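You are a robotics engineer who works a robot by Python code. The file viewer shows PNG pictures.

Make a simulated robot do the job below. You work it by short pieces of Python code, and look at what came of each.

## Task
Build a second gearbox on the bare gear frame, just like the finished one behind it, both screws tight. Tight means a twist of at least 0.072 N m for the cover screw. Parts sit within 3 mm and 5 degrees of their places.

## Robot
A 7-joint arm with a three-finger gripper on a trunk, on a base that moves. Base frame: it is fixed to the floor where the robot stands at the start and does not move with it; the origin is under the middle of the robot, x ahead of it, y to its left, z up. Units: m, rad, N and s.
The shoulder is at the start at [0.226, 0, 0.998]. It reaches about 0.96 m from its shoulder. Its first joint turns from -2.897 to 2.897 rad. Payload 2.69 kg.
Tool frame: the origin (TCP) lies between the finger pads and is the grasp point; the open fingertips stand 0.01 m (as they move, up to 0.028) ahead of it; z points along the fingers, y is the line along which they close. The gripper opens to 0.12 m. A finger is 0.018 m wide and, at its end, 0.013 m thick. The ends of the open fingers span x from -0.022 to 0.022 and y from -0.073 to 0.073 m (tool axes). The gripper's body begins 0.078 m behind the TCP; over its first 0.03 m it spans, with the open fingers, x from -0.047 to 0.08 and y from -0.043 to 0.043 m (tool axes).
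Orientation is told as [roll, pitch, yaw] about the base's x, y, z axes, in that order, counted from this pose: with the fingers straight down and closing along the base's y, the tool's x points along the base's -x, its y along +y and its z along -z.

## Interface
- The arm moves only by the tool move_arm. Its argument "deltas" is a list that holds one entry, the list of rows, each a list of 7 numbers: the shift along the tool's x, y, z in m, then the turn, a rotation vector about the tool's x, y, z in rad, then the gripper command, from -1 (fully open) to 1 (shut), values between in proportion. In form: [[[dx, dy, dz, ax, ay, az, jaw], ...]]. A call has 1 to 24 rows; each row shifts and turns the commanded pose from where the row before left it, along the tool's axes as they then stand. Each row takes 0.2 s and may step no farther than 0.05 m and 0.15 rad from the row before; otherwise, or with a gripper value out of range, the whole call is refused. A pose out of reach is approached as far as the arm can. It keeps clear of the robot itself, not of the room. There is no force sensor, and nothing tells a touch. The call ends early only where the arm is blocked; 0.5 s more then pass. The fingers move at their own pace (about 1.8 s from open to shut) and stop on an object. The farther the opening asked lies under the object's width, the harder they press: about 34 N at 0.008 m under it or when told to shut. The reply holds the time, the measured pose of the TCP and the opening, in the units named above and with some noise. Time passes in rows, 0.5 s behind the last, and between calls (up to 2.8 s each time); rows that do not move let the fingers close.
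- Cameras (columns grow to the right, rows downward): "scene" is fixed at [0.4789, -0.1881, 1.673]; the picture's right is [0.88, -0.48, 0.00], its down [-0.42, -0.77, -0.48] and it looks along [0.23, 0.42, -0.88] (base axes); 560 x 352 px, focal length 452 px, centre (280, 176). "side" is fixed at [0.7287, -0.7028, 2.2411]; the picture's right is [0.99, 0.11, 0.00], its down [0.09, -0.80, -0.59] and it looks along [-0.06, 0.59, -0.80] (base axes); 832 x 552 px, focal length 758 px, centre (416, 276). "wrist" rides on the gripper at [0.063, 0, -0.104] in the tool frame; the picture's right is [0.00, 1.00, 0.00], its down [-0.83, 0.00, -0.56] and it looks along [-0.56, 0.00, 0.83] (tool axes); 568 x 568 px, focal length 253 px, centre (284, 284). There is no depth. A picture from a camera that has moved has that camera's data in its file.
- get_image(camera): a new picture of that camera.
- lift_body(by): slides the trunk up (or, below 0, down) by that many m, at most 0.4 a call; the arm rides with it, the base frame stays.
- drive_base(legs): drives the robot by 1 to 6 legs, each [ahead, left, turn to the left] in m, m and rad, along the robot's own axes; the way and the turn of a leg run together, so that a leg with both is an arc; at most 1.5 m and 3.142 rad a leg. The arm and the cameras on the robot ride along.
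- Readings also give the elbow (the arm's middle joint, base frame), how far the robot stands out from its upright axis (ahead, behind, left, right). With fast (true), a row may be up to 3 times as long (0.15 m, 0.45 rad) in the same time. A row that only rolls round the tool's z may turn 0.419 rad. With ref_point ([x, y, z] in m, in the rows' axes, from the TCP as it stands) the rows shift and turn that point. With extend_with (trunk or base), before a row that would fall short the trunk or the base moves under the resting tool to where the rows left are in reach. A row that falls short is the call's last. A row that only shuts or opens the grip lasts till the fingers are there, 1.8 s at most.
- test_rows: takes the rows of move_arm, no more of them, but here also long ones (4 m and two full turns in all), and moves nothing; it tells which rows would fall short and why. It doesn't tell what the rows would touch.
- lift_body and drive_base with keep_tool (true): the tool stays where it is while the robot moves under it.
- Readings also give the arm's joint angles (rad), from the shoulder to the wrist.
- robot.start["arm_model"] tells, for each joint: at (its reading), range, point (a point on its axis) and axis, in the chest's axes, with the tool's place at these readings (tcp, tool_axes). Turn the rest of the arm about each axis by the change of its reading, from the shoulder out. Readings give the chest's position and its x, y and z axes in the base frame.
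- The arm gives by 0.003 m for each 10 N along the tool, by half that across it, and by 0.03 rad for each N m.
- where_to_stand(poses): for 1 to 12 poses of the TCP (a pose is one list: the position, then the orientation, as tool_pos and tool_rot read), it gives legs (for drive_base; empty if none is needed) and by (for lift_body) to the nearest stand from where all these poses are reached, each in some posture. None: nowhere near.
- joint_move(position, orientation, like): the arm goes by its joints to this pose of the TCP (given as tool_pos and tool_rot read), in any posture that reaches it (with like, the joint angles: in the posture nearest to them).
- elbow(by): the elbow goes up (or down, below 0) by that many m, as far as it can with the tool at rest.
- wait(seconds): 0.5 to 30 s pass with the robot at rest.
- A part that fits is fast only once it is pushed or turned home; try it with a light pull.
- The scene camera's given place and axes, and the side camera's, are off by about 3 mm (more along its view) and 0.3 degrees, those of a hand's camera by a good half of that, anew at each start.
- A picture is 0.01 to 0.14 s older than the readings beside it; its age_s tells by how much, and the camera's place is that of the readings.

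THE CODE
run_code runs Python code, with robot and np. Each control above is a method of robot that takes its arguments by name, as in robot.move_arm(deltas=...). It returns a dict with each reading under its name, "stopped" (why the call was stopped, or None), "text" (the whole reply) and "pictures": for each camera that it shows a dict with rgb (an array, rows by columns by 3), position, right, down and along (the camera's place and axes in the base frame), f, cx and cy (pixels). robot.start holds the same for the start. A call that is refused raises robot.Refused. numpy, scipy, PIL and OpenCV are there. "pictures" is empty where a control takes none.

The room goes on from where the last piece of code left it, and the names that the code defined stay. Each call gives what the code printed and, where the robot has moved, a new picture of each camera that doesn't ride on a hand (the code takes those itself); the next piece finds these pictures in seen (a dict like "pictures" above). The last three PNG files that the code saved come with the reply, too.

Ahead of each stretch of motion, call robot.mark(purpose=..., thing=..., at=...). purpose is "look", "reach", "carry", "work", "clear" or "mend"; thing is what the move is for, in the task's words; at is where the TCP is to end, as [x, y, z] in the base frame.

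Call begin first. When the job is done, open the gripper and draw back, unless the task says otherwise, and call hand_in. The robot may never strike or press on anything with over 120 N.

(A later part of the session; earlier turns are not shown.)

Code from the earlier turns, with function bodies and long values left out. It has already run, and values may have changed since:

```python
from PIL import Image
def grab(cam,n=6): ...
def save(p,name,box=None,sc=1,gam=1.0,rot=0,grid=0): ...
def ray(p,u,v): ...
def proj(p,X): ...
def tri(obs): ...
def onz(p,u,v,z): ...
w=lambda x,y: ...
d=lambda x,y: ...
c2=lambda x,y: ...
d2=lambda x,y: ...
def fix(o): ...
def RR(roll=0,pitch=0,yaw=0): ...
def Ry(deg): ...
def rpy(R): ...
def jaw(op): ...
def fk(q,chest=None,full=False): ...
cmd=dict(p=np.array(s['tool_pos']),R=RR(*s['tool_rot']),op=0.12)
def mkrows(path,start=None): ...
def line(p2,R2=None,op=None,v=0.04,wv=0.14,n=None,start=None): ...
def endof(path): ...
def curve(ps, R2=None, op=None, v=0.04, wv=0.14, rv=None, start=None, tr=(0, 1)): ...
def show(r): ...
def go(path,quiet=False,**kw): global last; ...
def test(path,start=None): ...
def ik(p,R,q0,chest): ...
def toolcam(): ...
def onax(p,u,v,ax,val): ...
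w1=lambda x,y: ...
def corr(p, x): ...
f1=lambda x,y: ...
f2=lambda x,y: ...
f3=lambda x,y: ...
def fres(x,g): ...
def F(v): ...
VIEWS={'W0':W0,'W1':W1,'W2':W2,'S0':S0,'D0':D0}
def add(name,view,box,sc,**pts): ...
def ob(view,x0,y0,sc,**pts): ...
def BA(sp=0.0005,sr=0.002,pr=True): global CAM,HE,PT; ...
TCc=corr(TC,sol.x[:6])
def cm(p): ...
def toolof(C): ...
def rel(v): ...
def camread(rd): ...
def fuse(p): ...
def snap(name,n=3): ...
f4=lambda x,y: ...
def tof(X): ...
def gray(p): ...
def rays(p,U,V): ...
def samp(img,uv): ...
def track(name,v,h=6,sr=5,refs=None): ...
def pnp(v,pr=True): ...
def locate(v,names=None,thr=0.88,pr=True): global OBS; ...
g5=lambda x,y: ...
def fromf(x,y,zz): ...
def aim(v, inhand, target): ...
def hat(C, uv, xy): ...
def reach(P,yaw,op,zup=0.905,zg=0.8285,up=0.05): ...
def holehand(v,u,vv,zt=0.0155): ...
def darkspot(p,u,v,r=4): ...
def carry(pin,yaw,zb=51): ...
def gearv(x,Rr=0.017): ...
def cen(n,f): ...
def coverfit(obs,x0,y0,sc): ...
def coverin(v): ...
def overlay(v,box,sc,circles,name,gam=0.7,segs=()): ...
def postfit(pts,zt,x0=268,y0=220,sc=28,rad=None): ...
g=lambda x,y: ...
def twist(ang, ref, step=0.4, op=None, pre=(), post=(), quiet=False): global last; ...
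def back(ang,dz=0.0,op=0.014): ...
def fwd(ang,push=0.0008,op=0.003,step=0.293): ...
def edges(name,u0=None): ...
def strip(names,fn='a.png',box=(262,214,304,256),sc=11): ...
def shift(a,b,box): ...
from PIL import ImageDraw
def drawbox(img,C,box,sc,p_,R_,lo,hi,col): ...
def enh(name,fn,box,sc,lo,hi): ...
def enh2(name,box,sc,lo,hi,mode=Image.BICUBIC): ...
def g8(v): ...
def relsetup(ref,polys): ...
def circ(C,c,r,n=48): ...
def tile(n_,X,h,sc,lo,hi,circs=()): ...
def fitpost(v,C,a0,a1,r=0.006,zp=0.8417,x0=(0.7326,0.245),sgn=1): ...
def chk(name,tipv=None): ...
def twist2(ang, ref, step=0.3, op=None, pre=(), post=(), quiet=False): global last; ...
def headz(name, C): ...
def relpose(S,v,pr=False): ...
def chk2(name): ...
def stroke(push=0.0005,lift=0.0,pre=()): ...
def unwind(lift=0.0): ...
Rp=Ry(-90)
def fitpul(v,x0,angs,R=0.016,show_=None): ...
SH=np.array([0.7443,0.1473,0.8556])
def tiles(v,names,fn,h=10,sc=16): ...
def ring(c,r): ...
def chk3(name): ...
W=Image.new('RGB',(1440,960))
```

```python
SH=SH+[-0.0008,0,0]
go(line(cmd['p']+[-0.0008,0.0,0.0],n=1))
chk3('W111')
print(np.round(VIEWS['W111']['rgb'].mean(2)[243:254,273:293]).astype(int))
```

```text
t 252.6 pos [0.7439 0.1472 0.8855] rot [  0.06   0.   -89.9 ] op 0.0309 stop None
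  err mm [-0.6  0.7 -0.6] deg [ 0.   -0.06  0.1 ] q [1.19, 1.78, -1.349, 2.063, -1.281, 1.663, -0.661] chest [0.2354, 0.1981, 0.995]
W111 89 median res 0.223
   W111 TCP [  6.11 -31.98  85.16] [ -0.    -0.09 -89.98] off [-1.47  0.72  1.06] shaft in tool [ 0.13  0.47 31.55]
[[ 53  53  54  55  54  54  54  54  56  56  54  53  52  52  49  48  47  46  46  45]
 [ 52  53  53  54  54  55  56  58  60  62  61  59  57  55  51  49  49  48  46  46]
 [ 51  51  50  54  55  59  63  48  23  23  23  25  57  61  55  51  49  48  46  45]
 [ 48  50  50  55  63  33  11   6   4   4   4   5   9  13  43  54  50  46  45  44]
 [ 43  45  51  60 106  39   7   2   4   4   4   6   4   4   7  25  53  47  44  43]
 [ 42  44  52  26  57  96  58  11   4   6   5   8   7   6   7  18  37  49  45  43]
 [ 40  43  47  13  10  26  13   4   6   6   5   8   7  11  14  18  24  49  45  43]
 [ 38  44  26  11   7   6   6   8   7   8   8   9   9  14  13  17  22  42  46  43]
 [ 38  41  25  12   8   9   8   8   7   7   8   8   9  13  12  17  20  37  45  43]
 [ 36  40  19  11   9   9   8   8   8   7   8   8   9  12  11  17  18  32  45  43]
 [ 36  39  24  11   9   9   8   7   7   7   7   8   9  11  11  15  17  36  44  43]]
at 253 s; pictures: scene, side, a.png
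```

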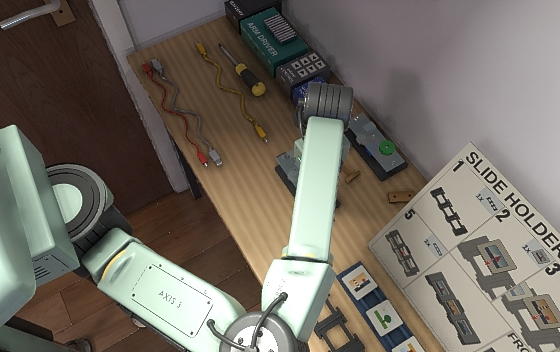

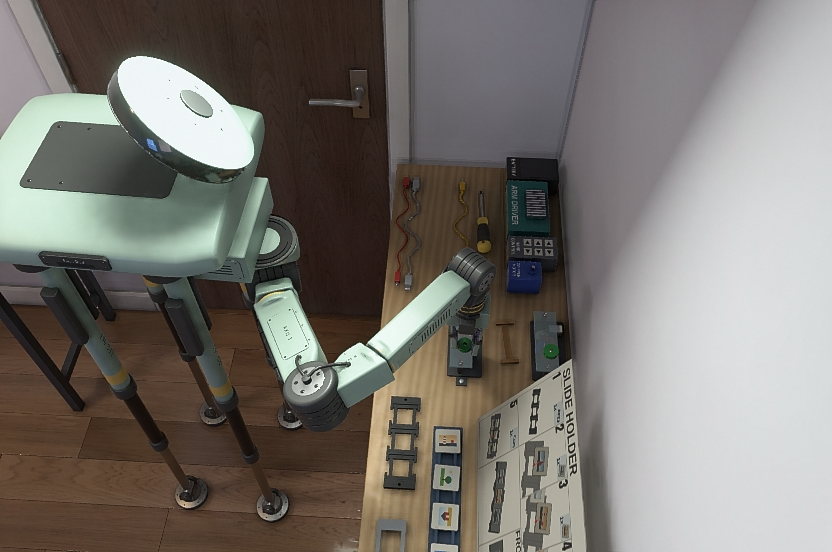

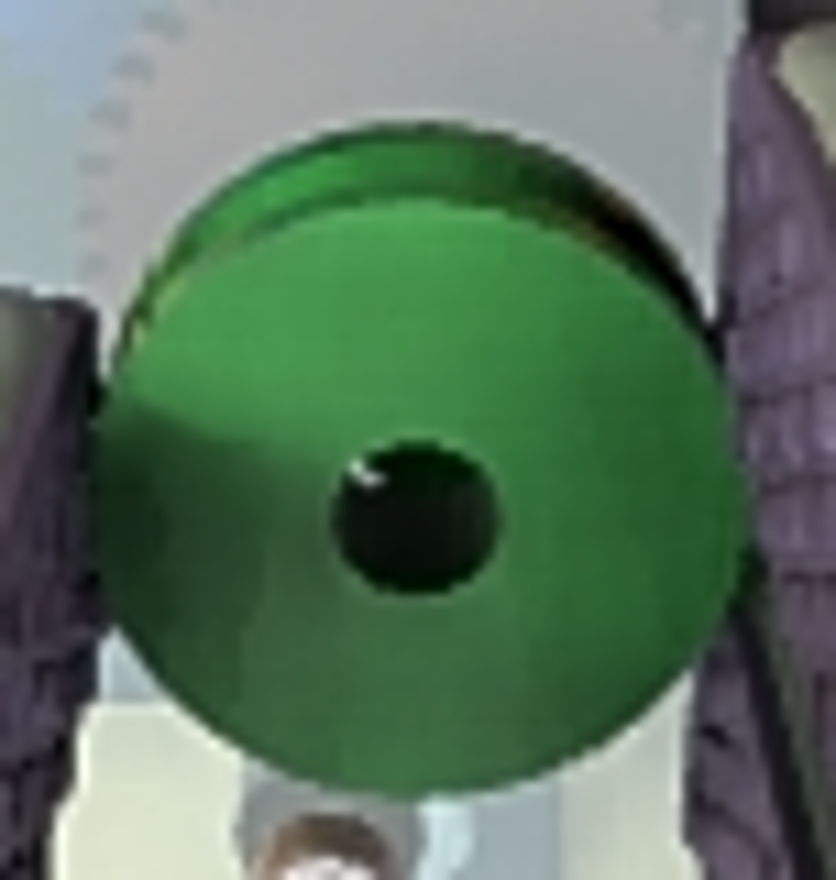

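```python
go(line(cmd['p']+[0.0002,-0.0002,-0.003],n=2))
chk3('W112')
print(np.round(VIEWS['W112']['rgb'].mean(2)[243:254,273:293]).astype(int))
```

```text
t 253.3 pos [0.7441 0.1468 0.8833] rot [  0.06   0.   -89.9 ] op 0.0309 stop None
  err mm [-0.6  0.5  0.2] deg [ 0.   -0.06  0.1 ] q [1.19, 1.777, -1.353, 2.065, -1.285, 1.66, -0.661] chest [0.2356, 0.1981, 0.9949]
W112 89 median res 0.211
   W112 TCP [  6.31 -32.11  82.79] [ -0.    -0.07 -90.  ] off [-1.47  0.79  1.69] shaft in tool [ 0.24  0.27 29.19]
[[53 53 53 54 53 53 53 53 54 53 53 52 51 51 50 47 46 45 46 44]
 [51 51 52 52 52 54 55 56 58 60 58 57 56 54 51 49 49 48 46 45]
 [49 49 49 53 55 57 61 46 30 31 30 31 55 60 55 51 48 47 45 44]
 [47 49 49 56 59 37 12  7 10 12 13 12 16 17 44 55 48 45 43 42]
 [42 44 51 60 26  5  3  5 11 12 13 12 11  6 10 24 52 47 43 43]
 [41 43 54 28  3  3  6  7 12 12 13 13 13 12  8  8 43 50 44 42]
 [39 41 46 15  8  6  7  8 16 14 13 13 13 12  9 11 24 51 44 42]
 [38 43 29 13 12 11  8  9 21 18 15 13 14 15 13 16 21 42 44 41]
 [36 40 27 14 10 10  9  7  9 10 11 11  8 11 12 16 20 37 45 41]
 [35 39 22 14 10 10  9  8  7  7  7  8  9 12 11 16 19 33 45 41]
 [35 38 25 13 10 10  9  8  8  7  7  8  8 12 12 14 18 36 44 40]]
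at 253 s; pictures: scene, side, a.png
```

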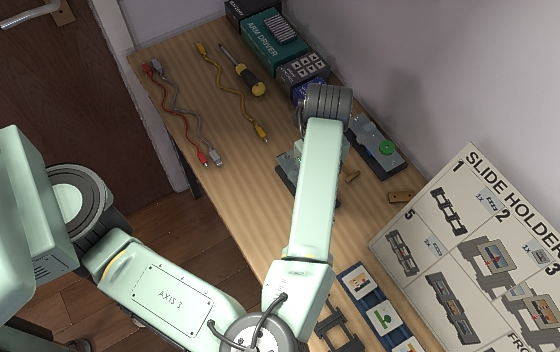

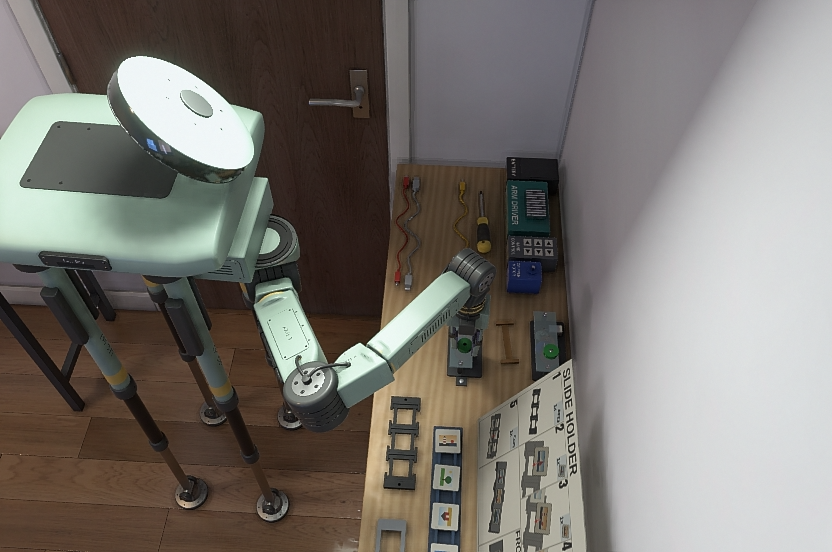

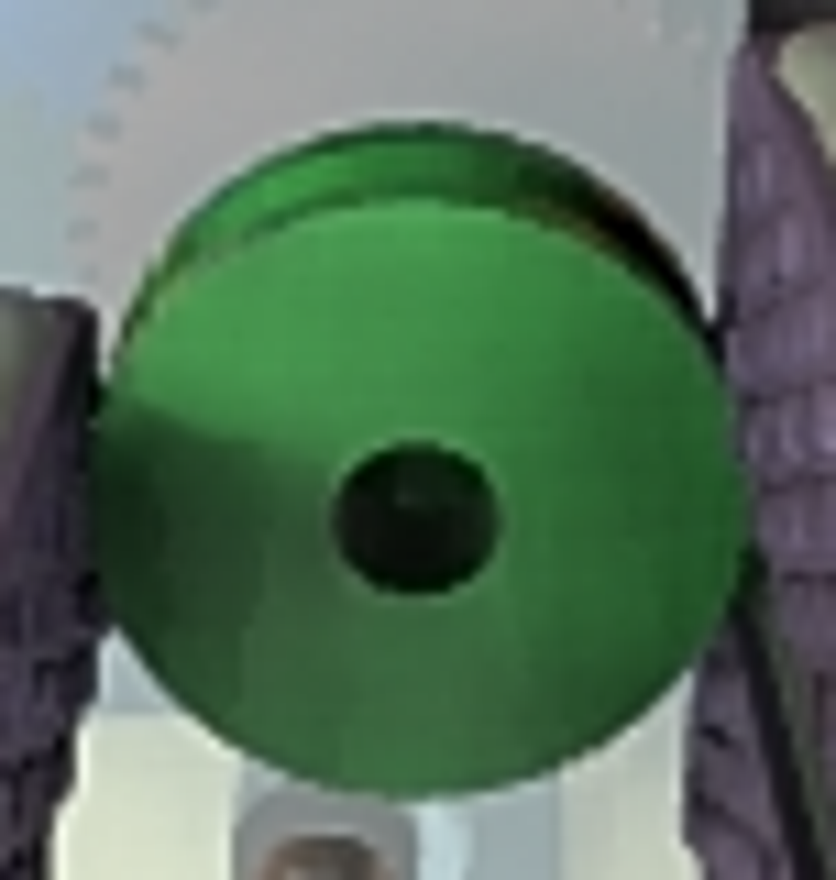

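```python
robot.mark(purpose='work',thing='green pulley',at=[float(x) for x in cmd['p']-[0,0,0.0065]])
go(line(cmd['p']+[0,0,-0.0085],n=4))
chk3('W113')
c=fitpul('W113',[0.0003,0.0005,0.020],[(135,225)])
```

```text
t 254.6 pos [0.7438 0.1465 0.8764] rot [  0.17   0.   -89.9 ] op 0.0309 stop None
  err mm [-0.9  0.2  1.8] deg [ 0.   -0.17  0.1 ] q [1.19, 1.768, -1.368, 2.072, -1.3, 1.649, -0.66] chest [0.2352, 0.1981, 0.9951]
W113 86 median res 0.436
   W113 TCP [  6.19 -32.29  75.46] [  0.19  -0.03 -90.03] off [-1.58  0.61  2.86] shaft in tool [ 0.4   0.31 21.86]
W113 pulley top in tool [-3.83  0.46 27.41  3.85] rms mm 0.291
at 255 s; pictures: scene, side, a.png
```

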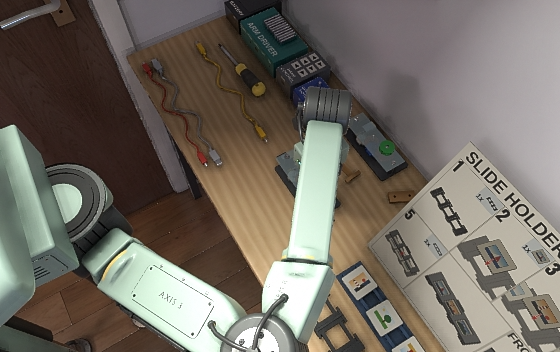

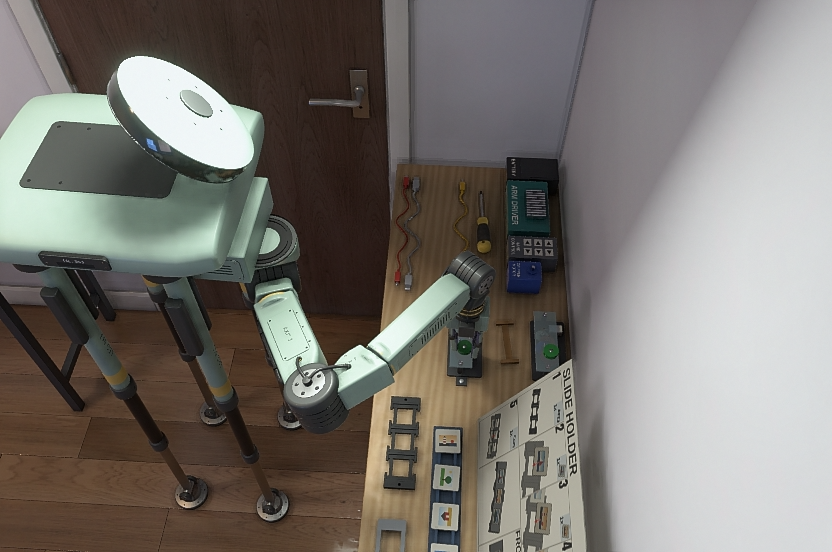

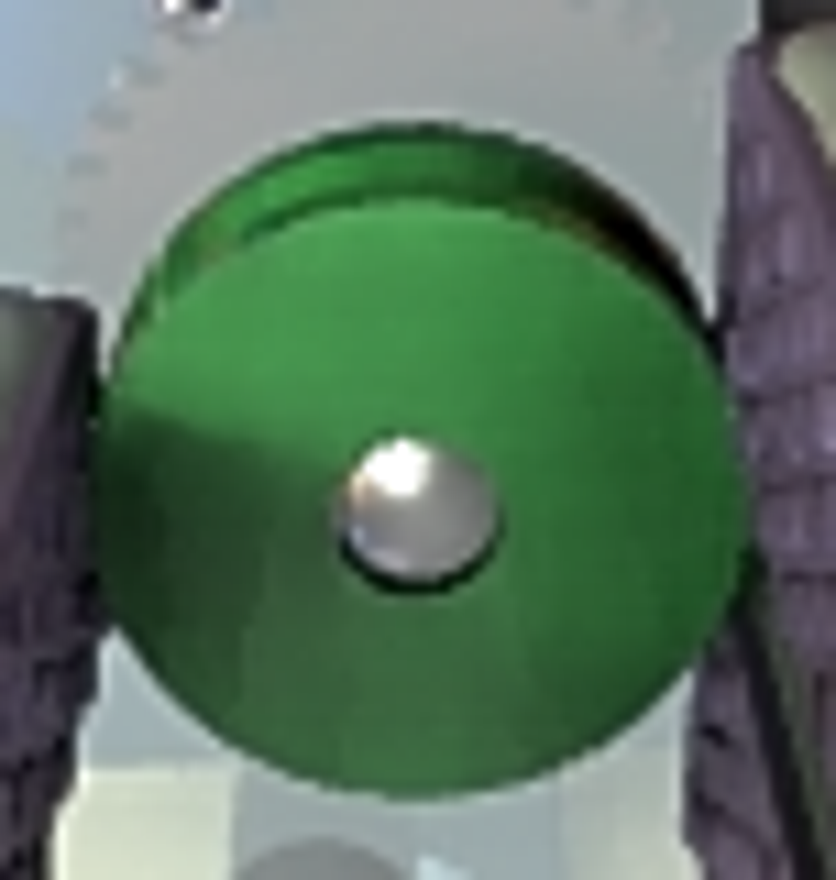

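```python
go(line(cmd['p']+[0,0,-0.004],n=2))
chk3('W114')
W=Image.new('RGB',(960,480))
for i,v in enumerate(['W113','W114']): W.paste(enh2(v,(271,240,295,264),20,0,170),(480*i,0))
W.save('b.png')
```

```text
t 255.1 pos [0.7438 0.1467 0.8764] rot [  0.11  -0.23 -89.9 ] op 0.0309 stop None
  err mm [-0.9  0.4  5.8] deg [-0.23 -0.11  0.1 ] q [1.189, 1.77, -1.37, 2.07, -1.302, 1.649, -0.658] chest [0.2353, 0.1984, 0.9955]
W114 86 median res 0.377
   W114 TCP [  6.42 -32.19  75.67] [  0.02  -0.13 -90.02] off [-1.36  0.72  7.07] shaft in tool [ 0.33  0.15 22.07]
at 255 s; pictures: scene, side, a.png, b.png
```

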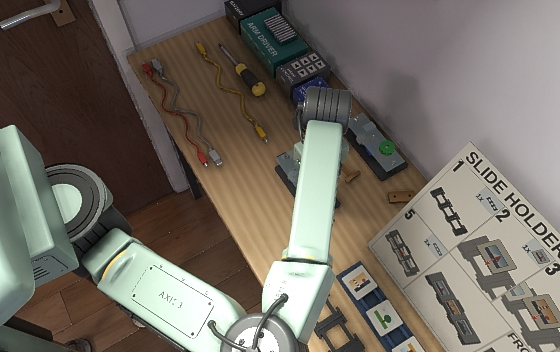

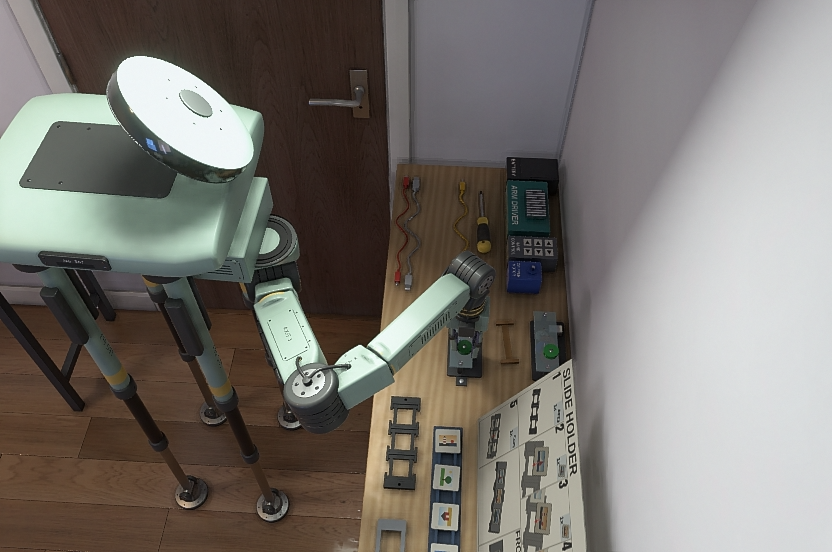

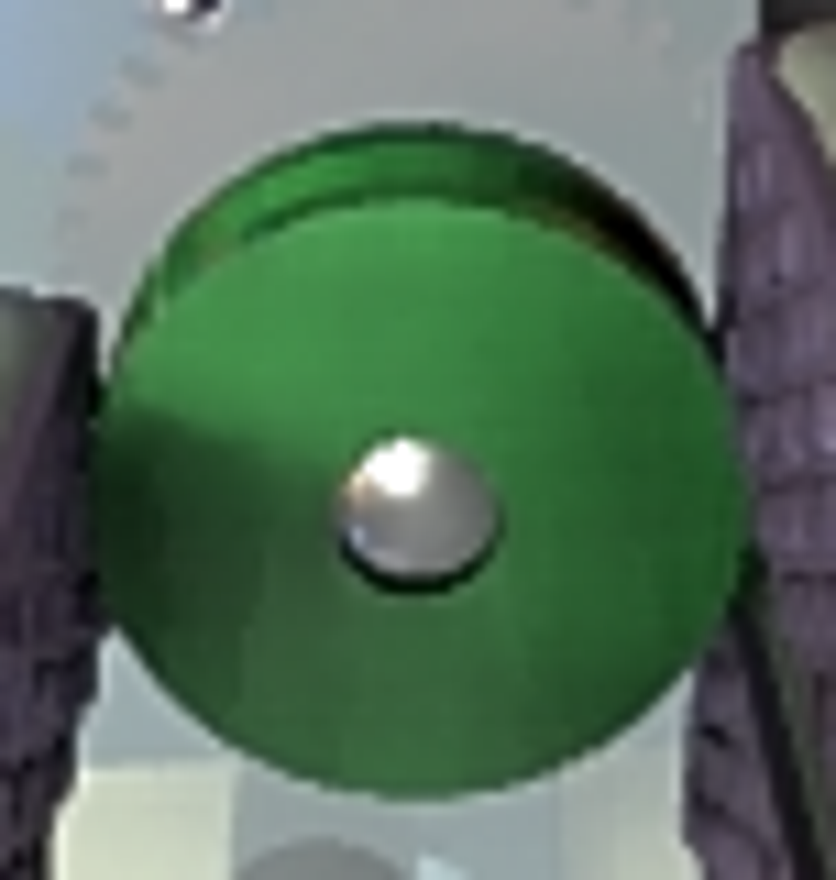

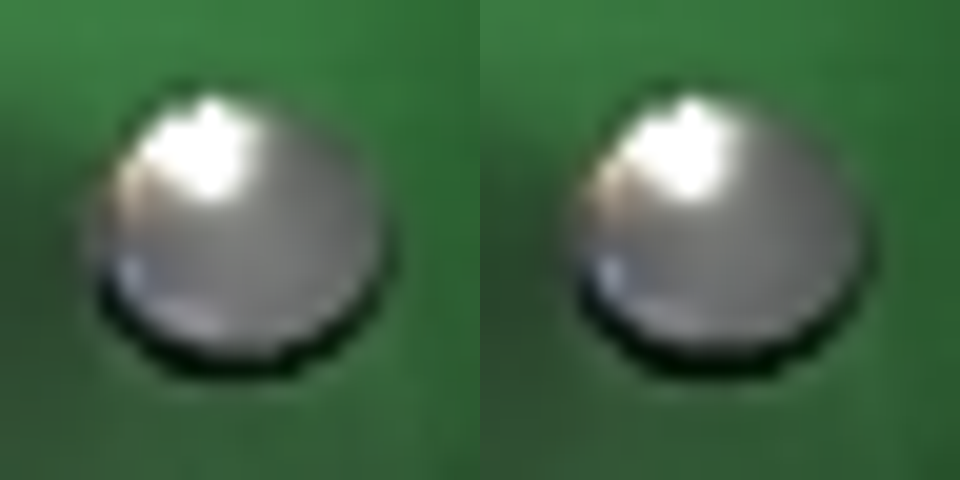

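```python
go(line(np.r_[cmd['p'][:2],0.8779],n=2))
chk3('W115')
W=Image.new('RGB',(960,480))
for i,v in enumerate(['W114','W115']): W.paste(enh2(v,(271,240,295,264),20,0,170),(480*i,0))
W.save('b.png')
```

```text
t 255.8 pos [0.7454 0.1469 0.8779] rot [  0.06   0.06 -89.84] op 0.0309 stop None
  err mm [0.7 0.6 0. ] deg [ 0.06 -0.06  0.16] q [1.19, 1.772, -1.365, 2.07, -1.295, 1.653, -0.661] chest [0.235, 0.1985, 0.9947]
W115 87 median res 0.347
   W115 TCP [  6.46 -32.16  77.08] [ -0.02  -0.01 -89.98] off [-1.31  0.74  1.18] shaft in tool [ 0.26  0.12 23.48]
at 256 s; pictures: scene, side, a.png, b.png
```

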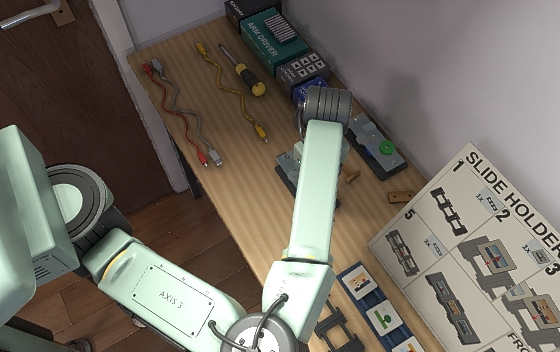

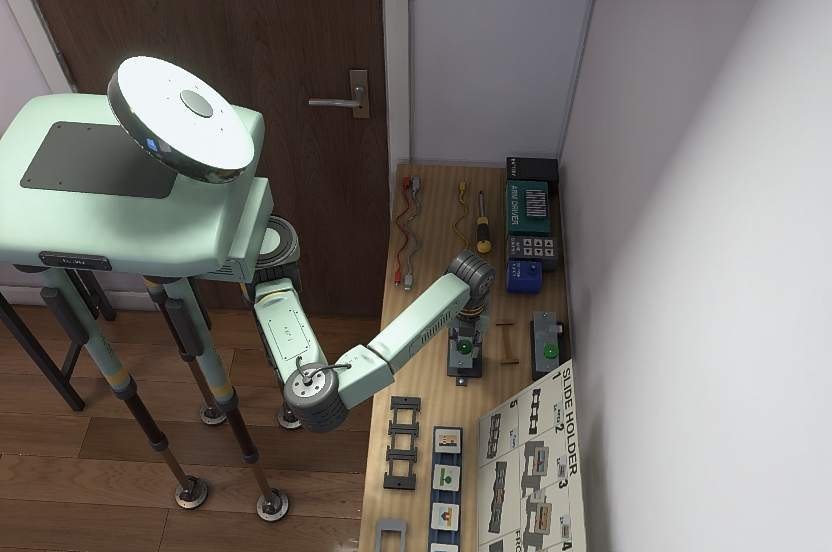

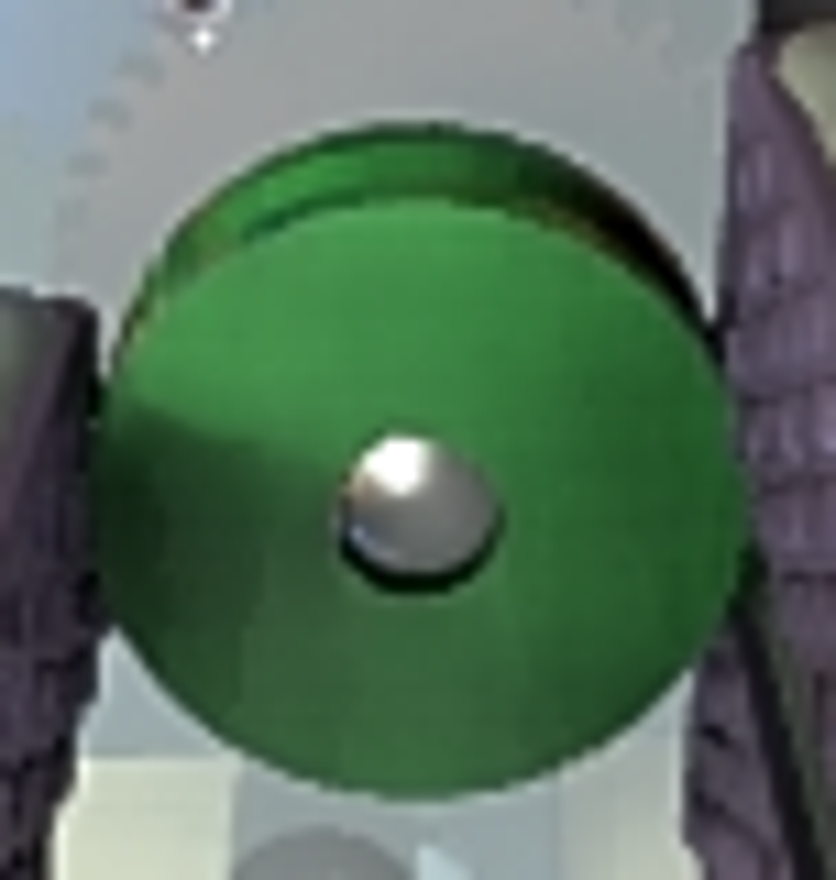

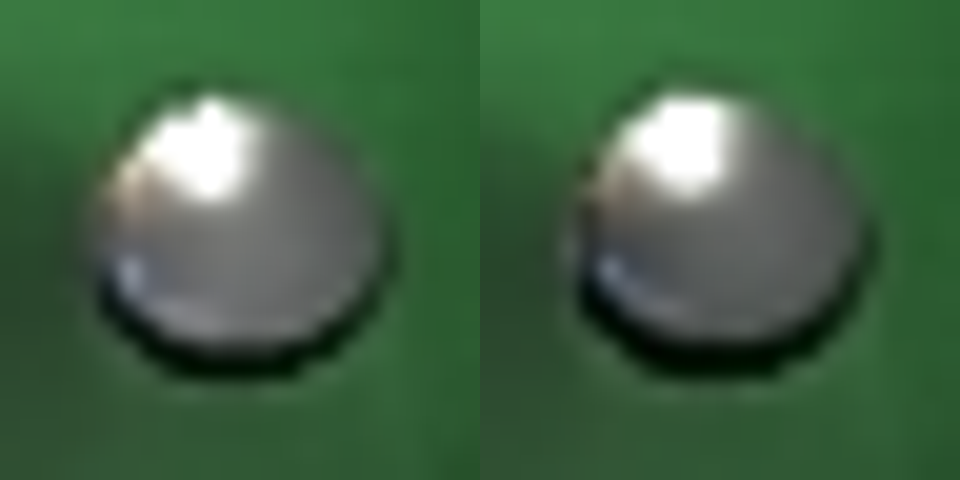

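```python
pz=np.r_[cmd['p'][:2],0.8756]
robot.mark(purpose='clear',thing='green pulley',at=[0.70,0.20,1.0])
go([(pz,Rp,0.022),(pz,Rp,0.048),(pz+[0,0,0.012],Rp,0.048),(pz+[0,0.003,0.03],Rp,0.048)])
p=snap('W116',10);locate('W116',['tabL1','tabL2','boltL','pin1','pin2','pin3','tabR1','tabR2','boltR','mp','mcap','rw1','rw2','sw1','sw2','yt','bk1','bk2','bk3'])
save(p,'w.png',sc=1.8,gam=0.85)
pp,Rr=toolof(CAM['W116'])
c=fitpul('W116',Rr.T@(np.array([0.7437,0.1473,0.858])-pp),[(100,260)],show_='a.png');print(pp+Rr@c,tof(pp+Rr@c))
```

```text
t 257.3 pos [0.746  0.1499 0.9083] rot [  0.06   0.06 -89.84] op 0.048 stop None
  err mm [1.3 0.6 2.7] deg [ 0.06 -0.06  0.16] q [1.178, 1.806, -1.314, 2.033, -1.243, 1.688, -0.667] chest [0.2349, 0.1985, 0.9949]
W116 n 5 [-0.7  0.   0.  -1.3 -1.1  1.1] {'pin1': 0.07, 'pin3': 0.2, 'tabR2': 0.77, 'bk1': 0.3, 'bk2': 0.46}
  TCP in frame [  8.39 -29.24 106.1 ] [ -0.    -0.11 -89.99] off cmd [0.49 0.75 2.5 ] dropped []
W116 pulley top in tool [-3.79 -1.55 53.14  4.16] rms mm 0.312
[0.7436 0.1462 0.855 ] [  6.66 -33.06  52.96]
at 257 s; pictures: scene, side, w.png, a.png
```

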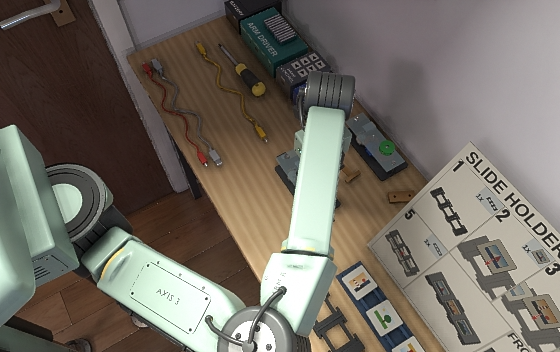

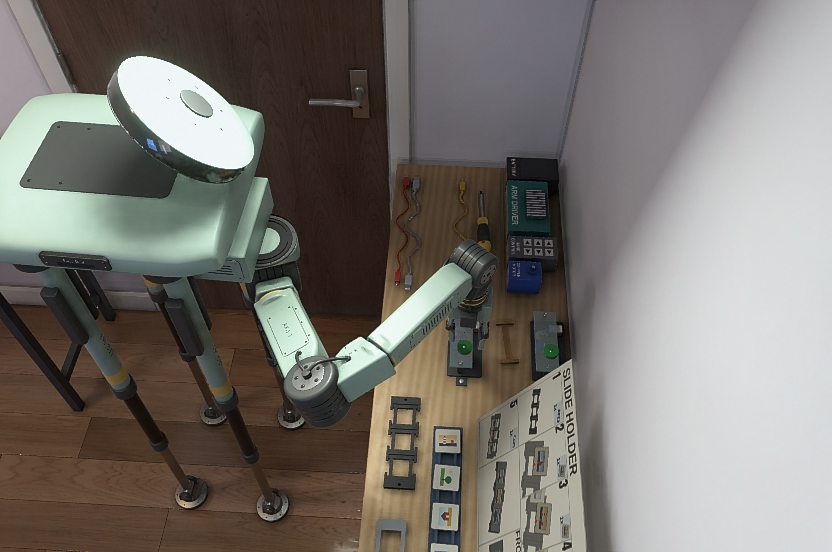

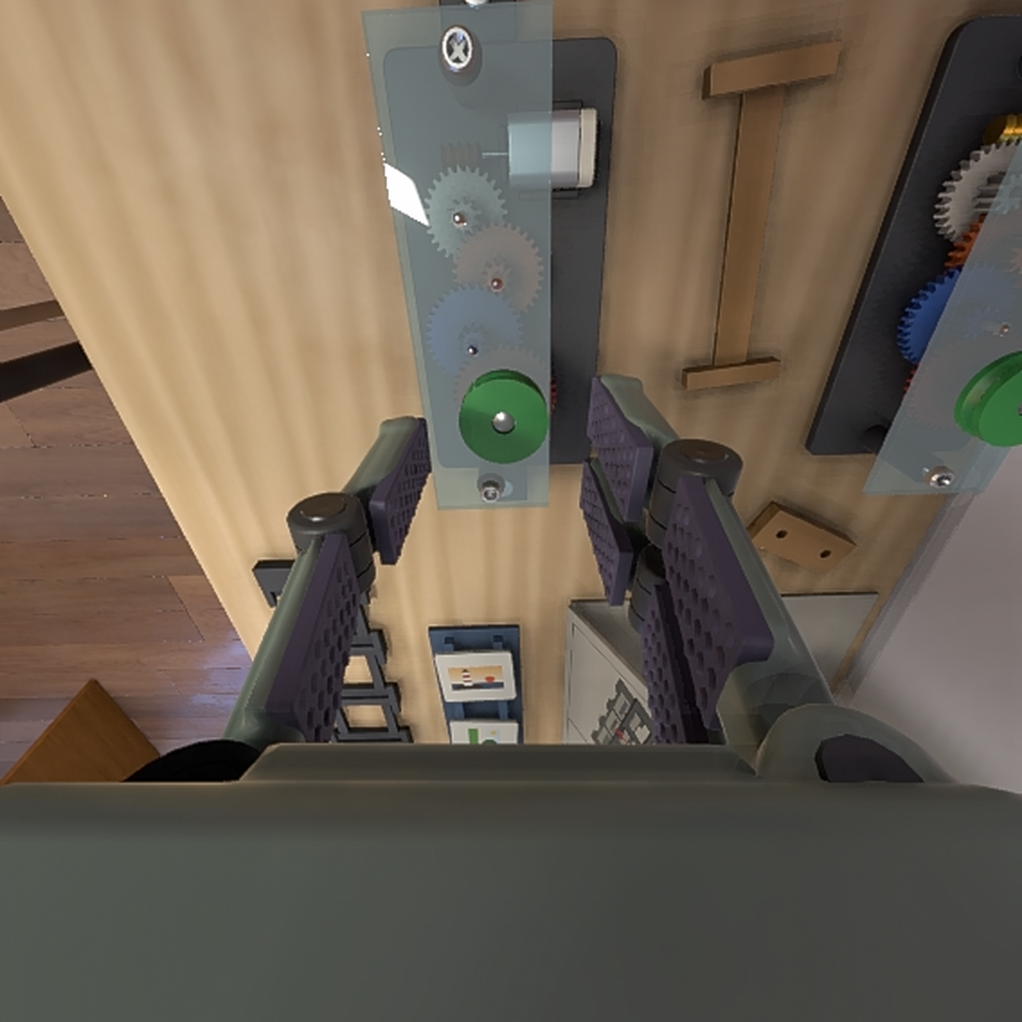

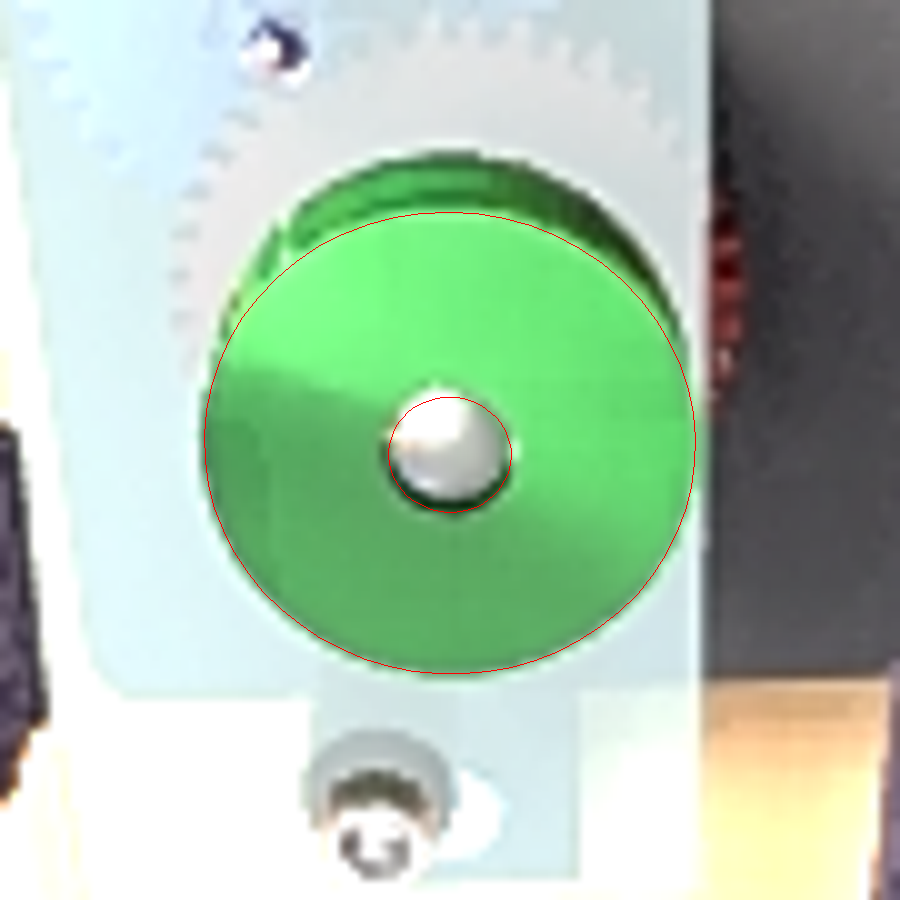

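```python
E_=np.array([0.745,0.23,0.99])
robot.mark(purpose='clear',thing='finished gearbox',at=[float(x) for x in E_])
go(curve([cmd['p']+[0,0.005,0.05],E_],Rp,0.09,v=0.035))
p=snap('W117',12);locate('W117',['tabL1','tabL2','boltL','pin1','pin2','pin3','tabR1','tabR2','boltR','mp','mcap','rw1','rw2','sw1','sw2','yt','bk1','bk2','bk3'])
save(p,'w.png',box=(200,150,568,410),sc=3.8,gam=0.85)
sd=grab('side',12);save(sd,'b.png',box=(430,290,580,400),sc=8,gam=0.85)
sn=grab('scene',12)
W=Image.new('RGB',(1664,1104))
save(VIEWS['D0'],'t.png',box=(360,140,610,552),sc=2.6);W.paste(Image.open('t.png'),(0,0))
save(sd,'t.png',box=(360,140,610,552),sc=2.6);W.paste(Image.open('t.png'),(660,0));W.crop((0,0,1320,1072)).save('c.png')
import os;os.remove('t.png')
```

```text
t 258.6 pos [0.7459 0.2332 0.9928] rot [ -0.06  -0.06 -89.9 ] op 0.0897 stop None
  err mm [0.9 3.2 2.8] deg [-0.06  0.06  0.1 ] q [0.984, 1.963, -1.204, 1.916, -1.072, 1.758, -0.52] chest [0.2348, 0.1984, 0.995]
W117 n 4 [ 0.2  0.   0.6 -0.4 -0.2  0.7] {'tabL1': 0.36, 'tabL2': 0.18, 'boltL': 0.2, 'yt': 0.34}
  TCP in frame [ 11.62  53.   191.02] [ -0.    -0.27 -89.99] off cmd [-0.27  2.35  3.02] dropped ['mcap']
at 259 s; pictures: scene, side, w.png, b.png, c.png
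```

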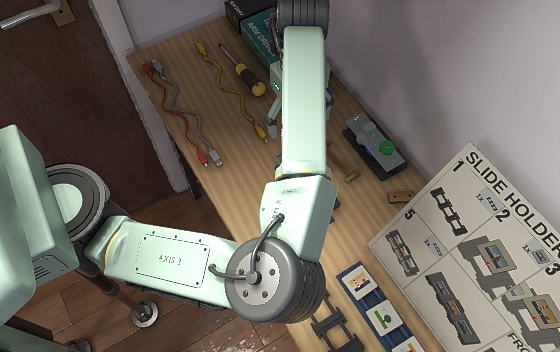

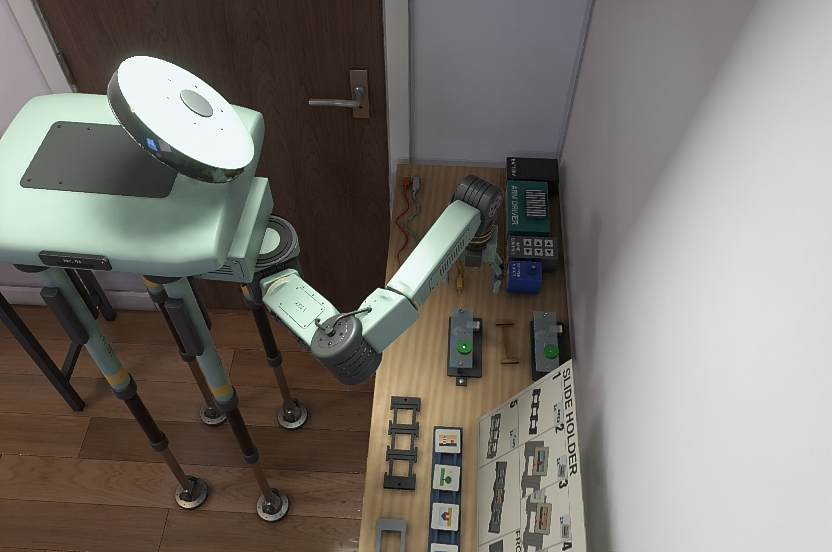

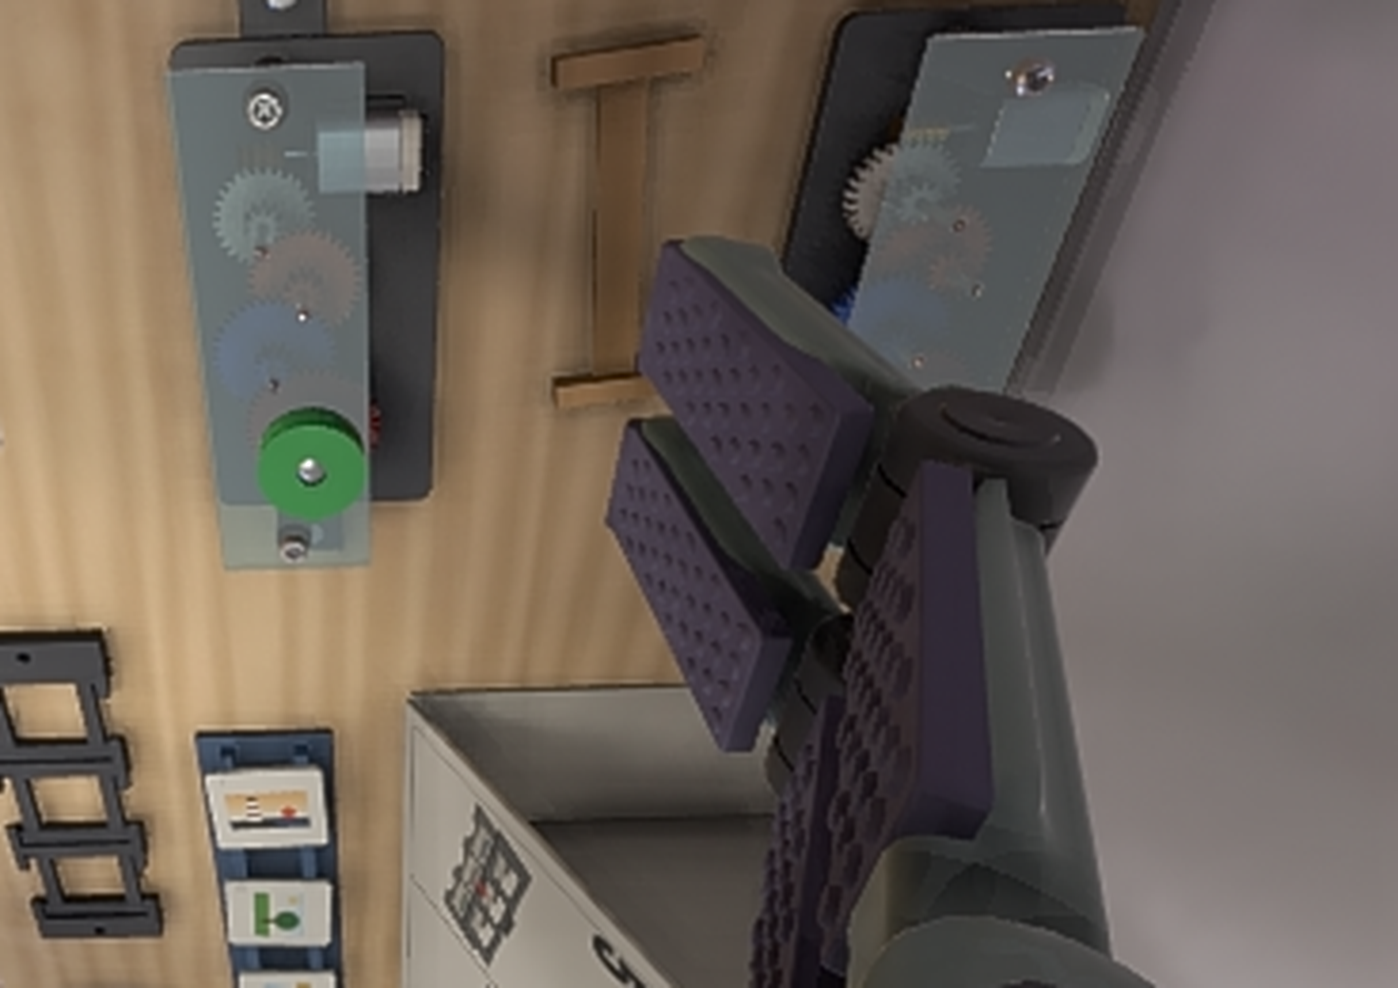

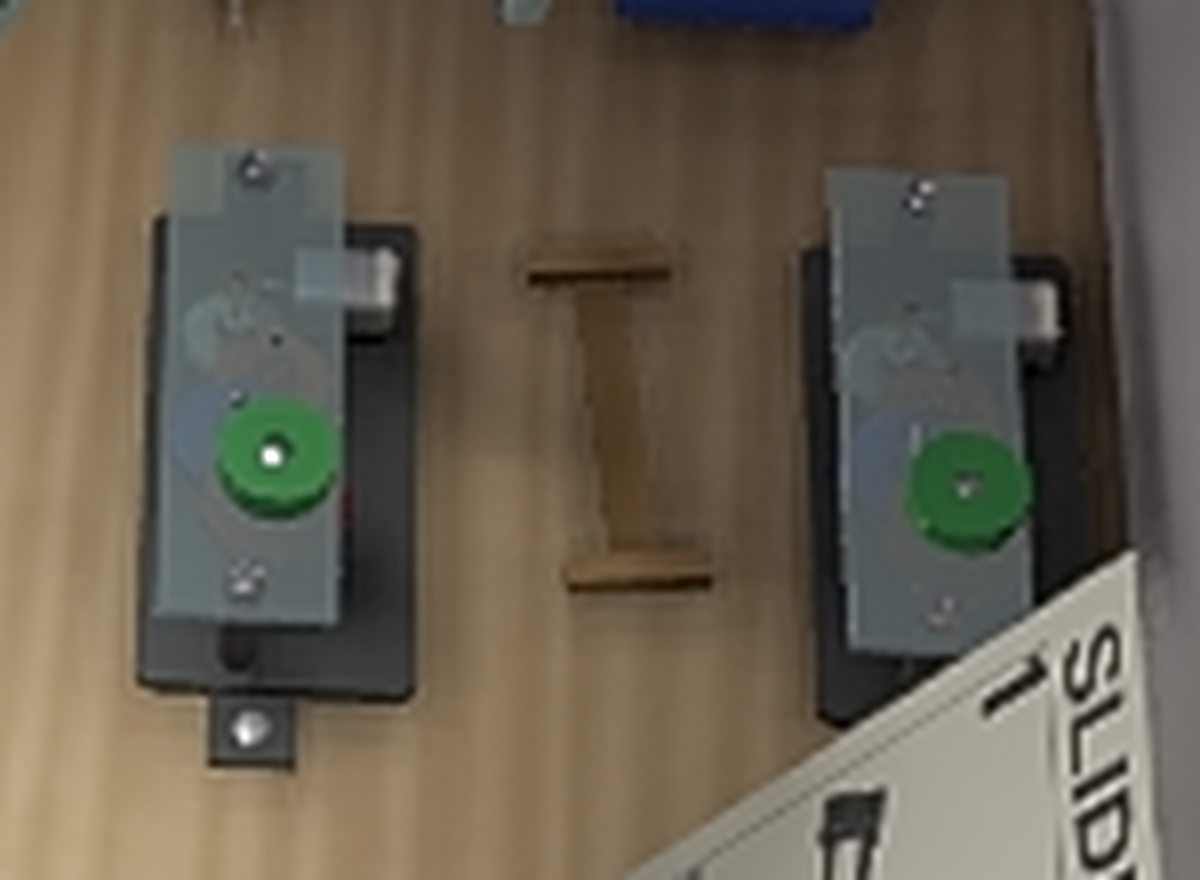

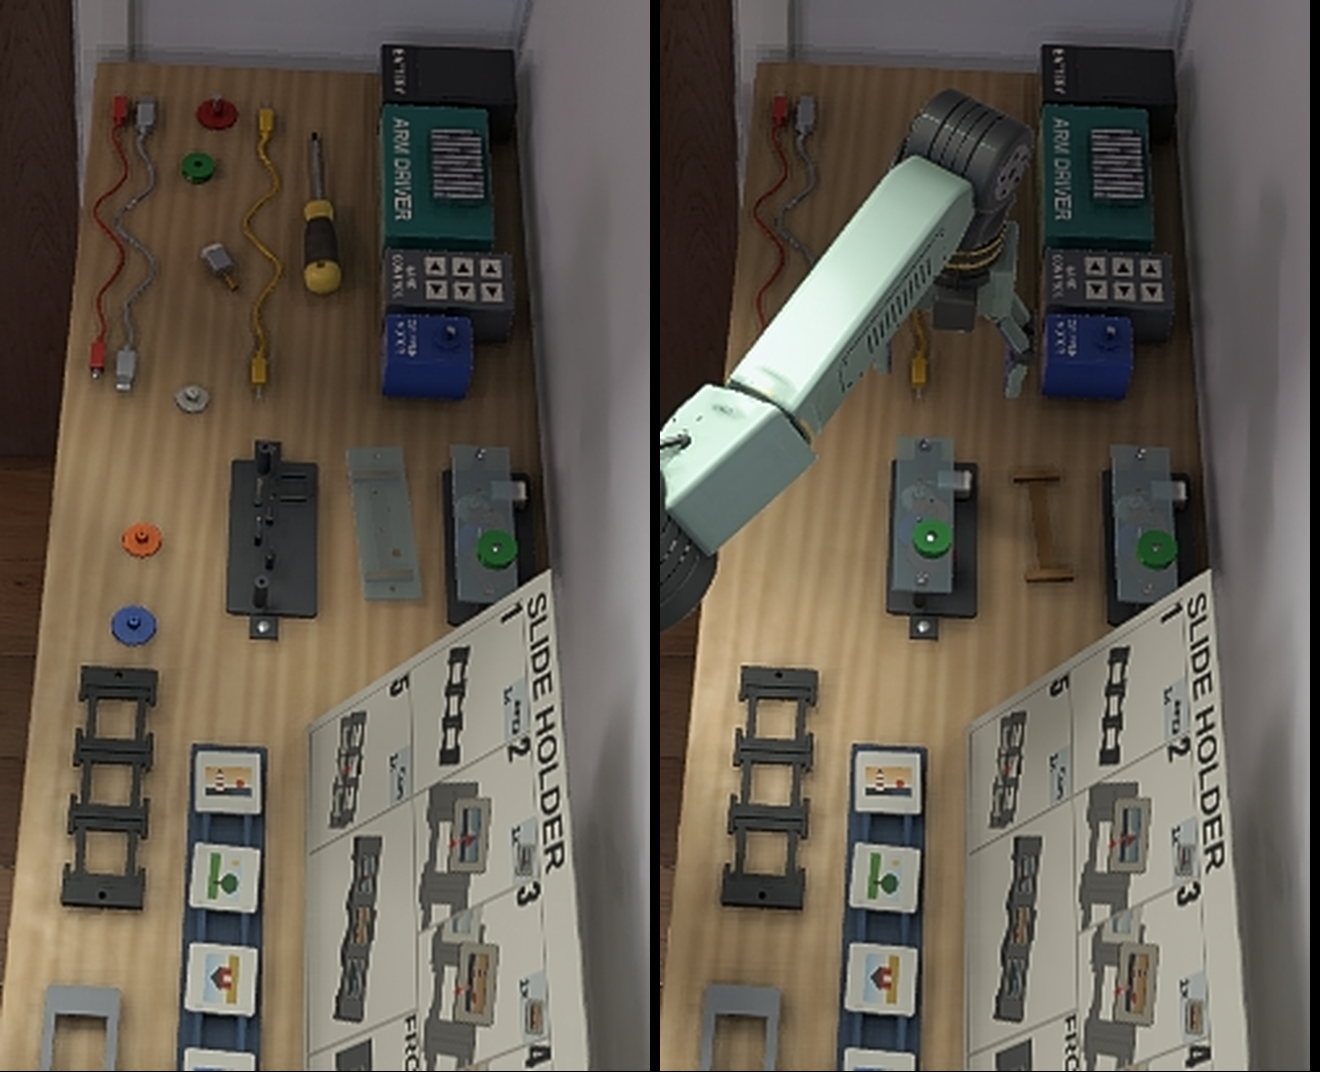

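```python
def zoomset(items,fn,h=14,sc=12):
    W=Image.new('RGB',(2*h*sc*4,2*h*sc*((len(items)+3)//4)))
    for i,(v,X) in enumerate(items):
        W.paste(tile(v,np.array(X),h,sc,0,190),((i%4)*2*h*sc,(i//4)*2*h*sc))
    W.save(fn)
ms=onz(CAM['W78'],370+248/6,180+398/6,0.849);print(ms)
s1=[0.7386,0.1128,0.849];s2=[0.7329,0.245,0.849]
zoomset([('W78',ms),('W79',ms),('W116',ms),('W107',ms),('W84',s1),('W77',s1),('W116',s1),('W117',s1),('W104',s2),('W116',s2),('W117',s2),('W117',[0.7437,0.1473,0.858])],'a.png')
```

```text
[0.9211 0.1217 0.849 ]
at 259 s; pictures: a.png
```

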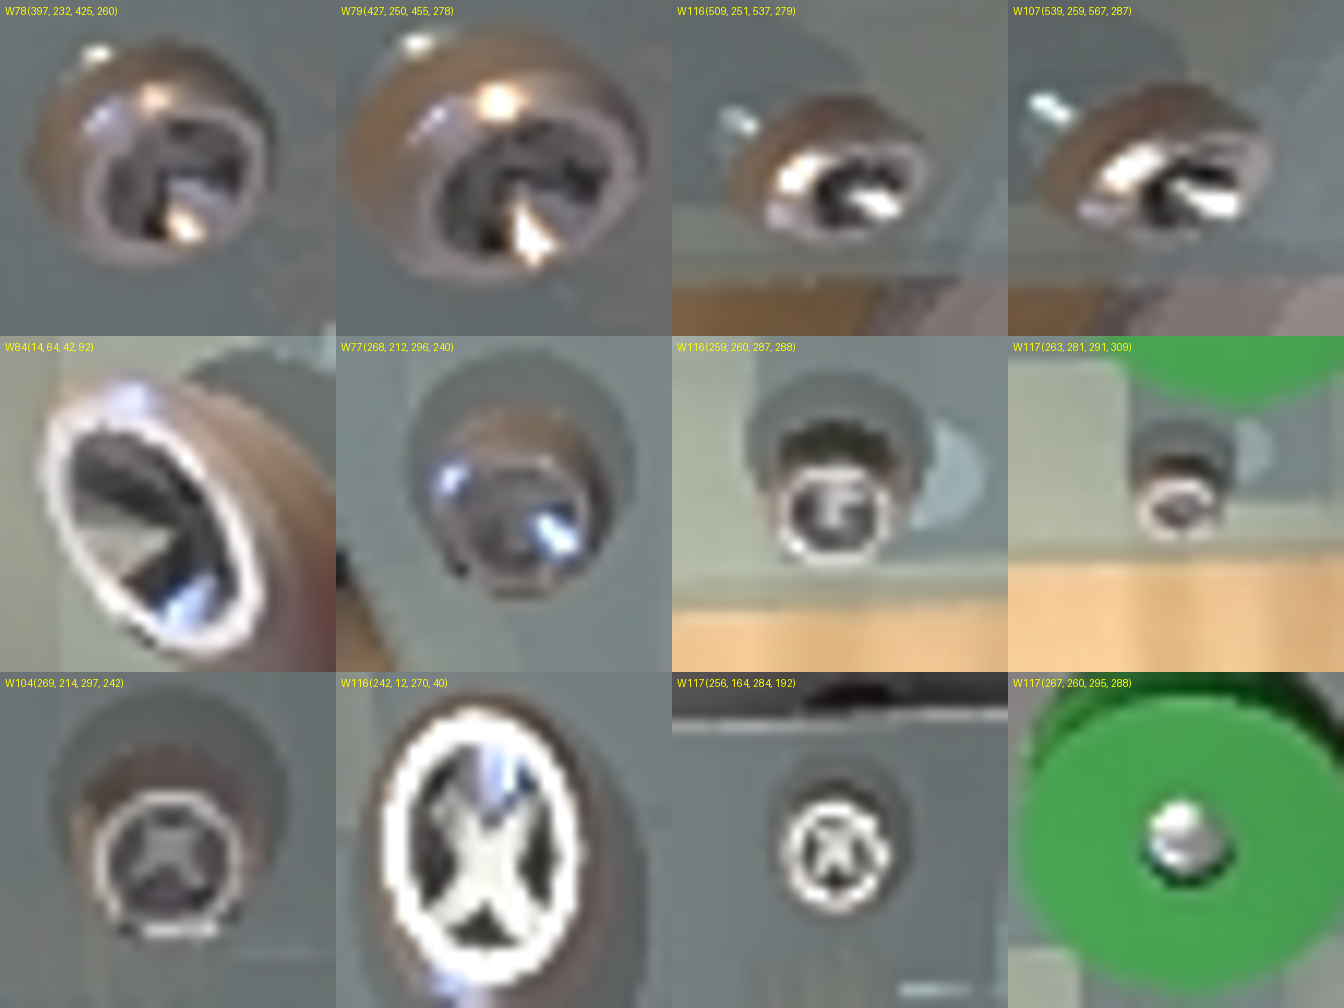

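```python
def T(*o): 
    X,e=tri([(CAM[v],x0+px/12,y0+py/12) for v,x0,y0,px,py in o]);return np.round(X,4),e
print('model screw',T(('W78',397,232,175,180),('W79',427,250,525-336,192),('W116',509,251,858-672,192),('W107',539,259,1188-1008,186)))
print('screw 1',T(('W84',14,64,153,527-336),('W77',268,212,522-336,520-336),('W116',259,260,833-672,517-336),('W117',263,281,1178-1008,510-336)))
print('screw 2',T(('W104',269,214,167,865-672),('W116',242,12,482-336,848-672),('W117',256,164,836-672,856-672)))
print('pulley',tri([(CAM['W117'],267+(1189-1008)/12,260+(846-672)/12),(CAM['W116'],*proj(TCc,c)),(CAM['D0'],430+277/8,290+451/8)]))
print('model pulley',PT['mp'],proj(CAM['D0'],PT['mp']),(430+968/8,290+485/8))
```

```text
model screw (array([0.9207, 0.1214, 0.8504]), [[0.23, -0.11], [-0.58, -0.55], [0.26, -0.29], [0.38, 0.33]])
screw 1 (array([0.7383, 0.1137, 0.8511]), [[-0.41, -0.99], [0.28, -0.18], [0.46, -0.33], [-0.01, 0.23]])
screw 2 (array([0.7324, 0.2448, 0.8502]), [[-0.13, 0.07], [0.57, -0.03], [-0.2, -0.02]])
pulley (array([0.744 , 0.147 , 0.8568]), [[-0.14, 0.07], [0.48, -0.12], [-0.07, -0.0]])
model pulley [0.9267 0.156  0.858 ] [550.9136 350.2572] (551.0, 350.625)
at 259 s; pictures: none, as the robot has not moved
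```

Request:
hand_in()

```text
Handed in.
```

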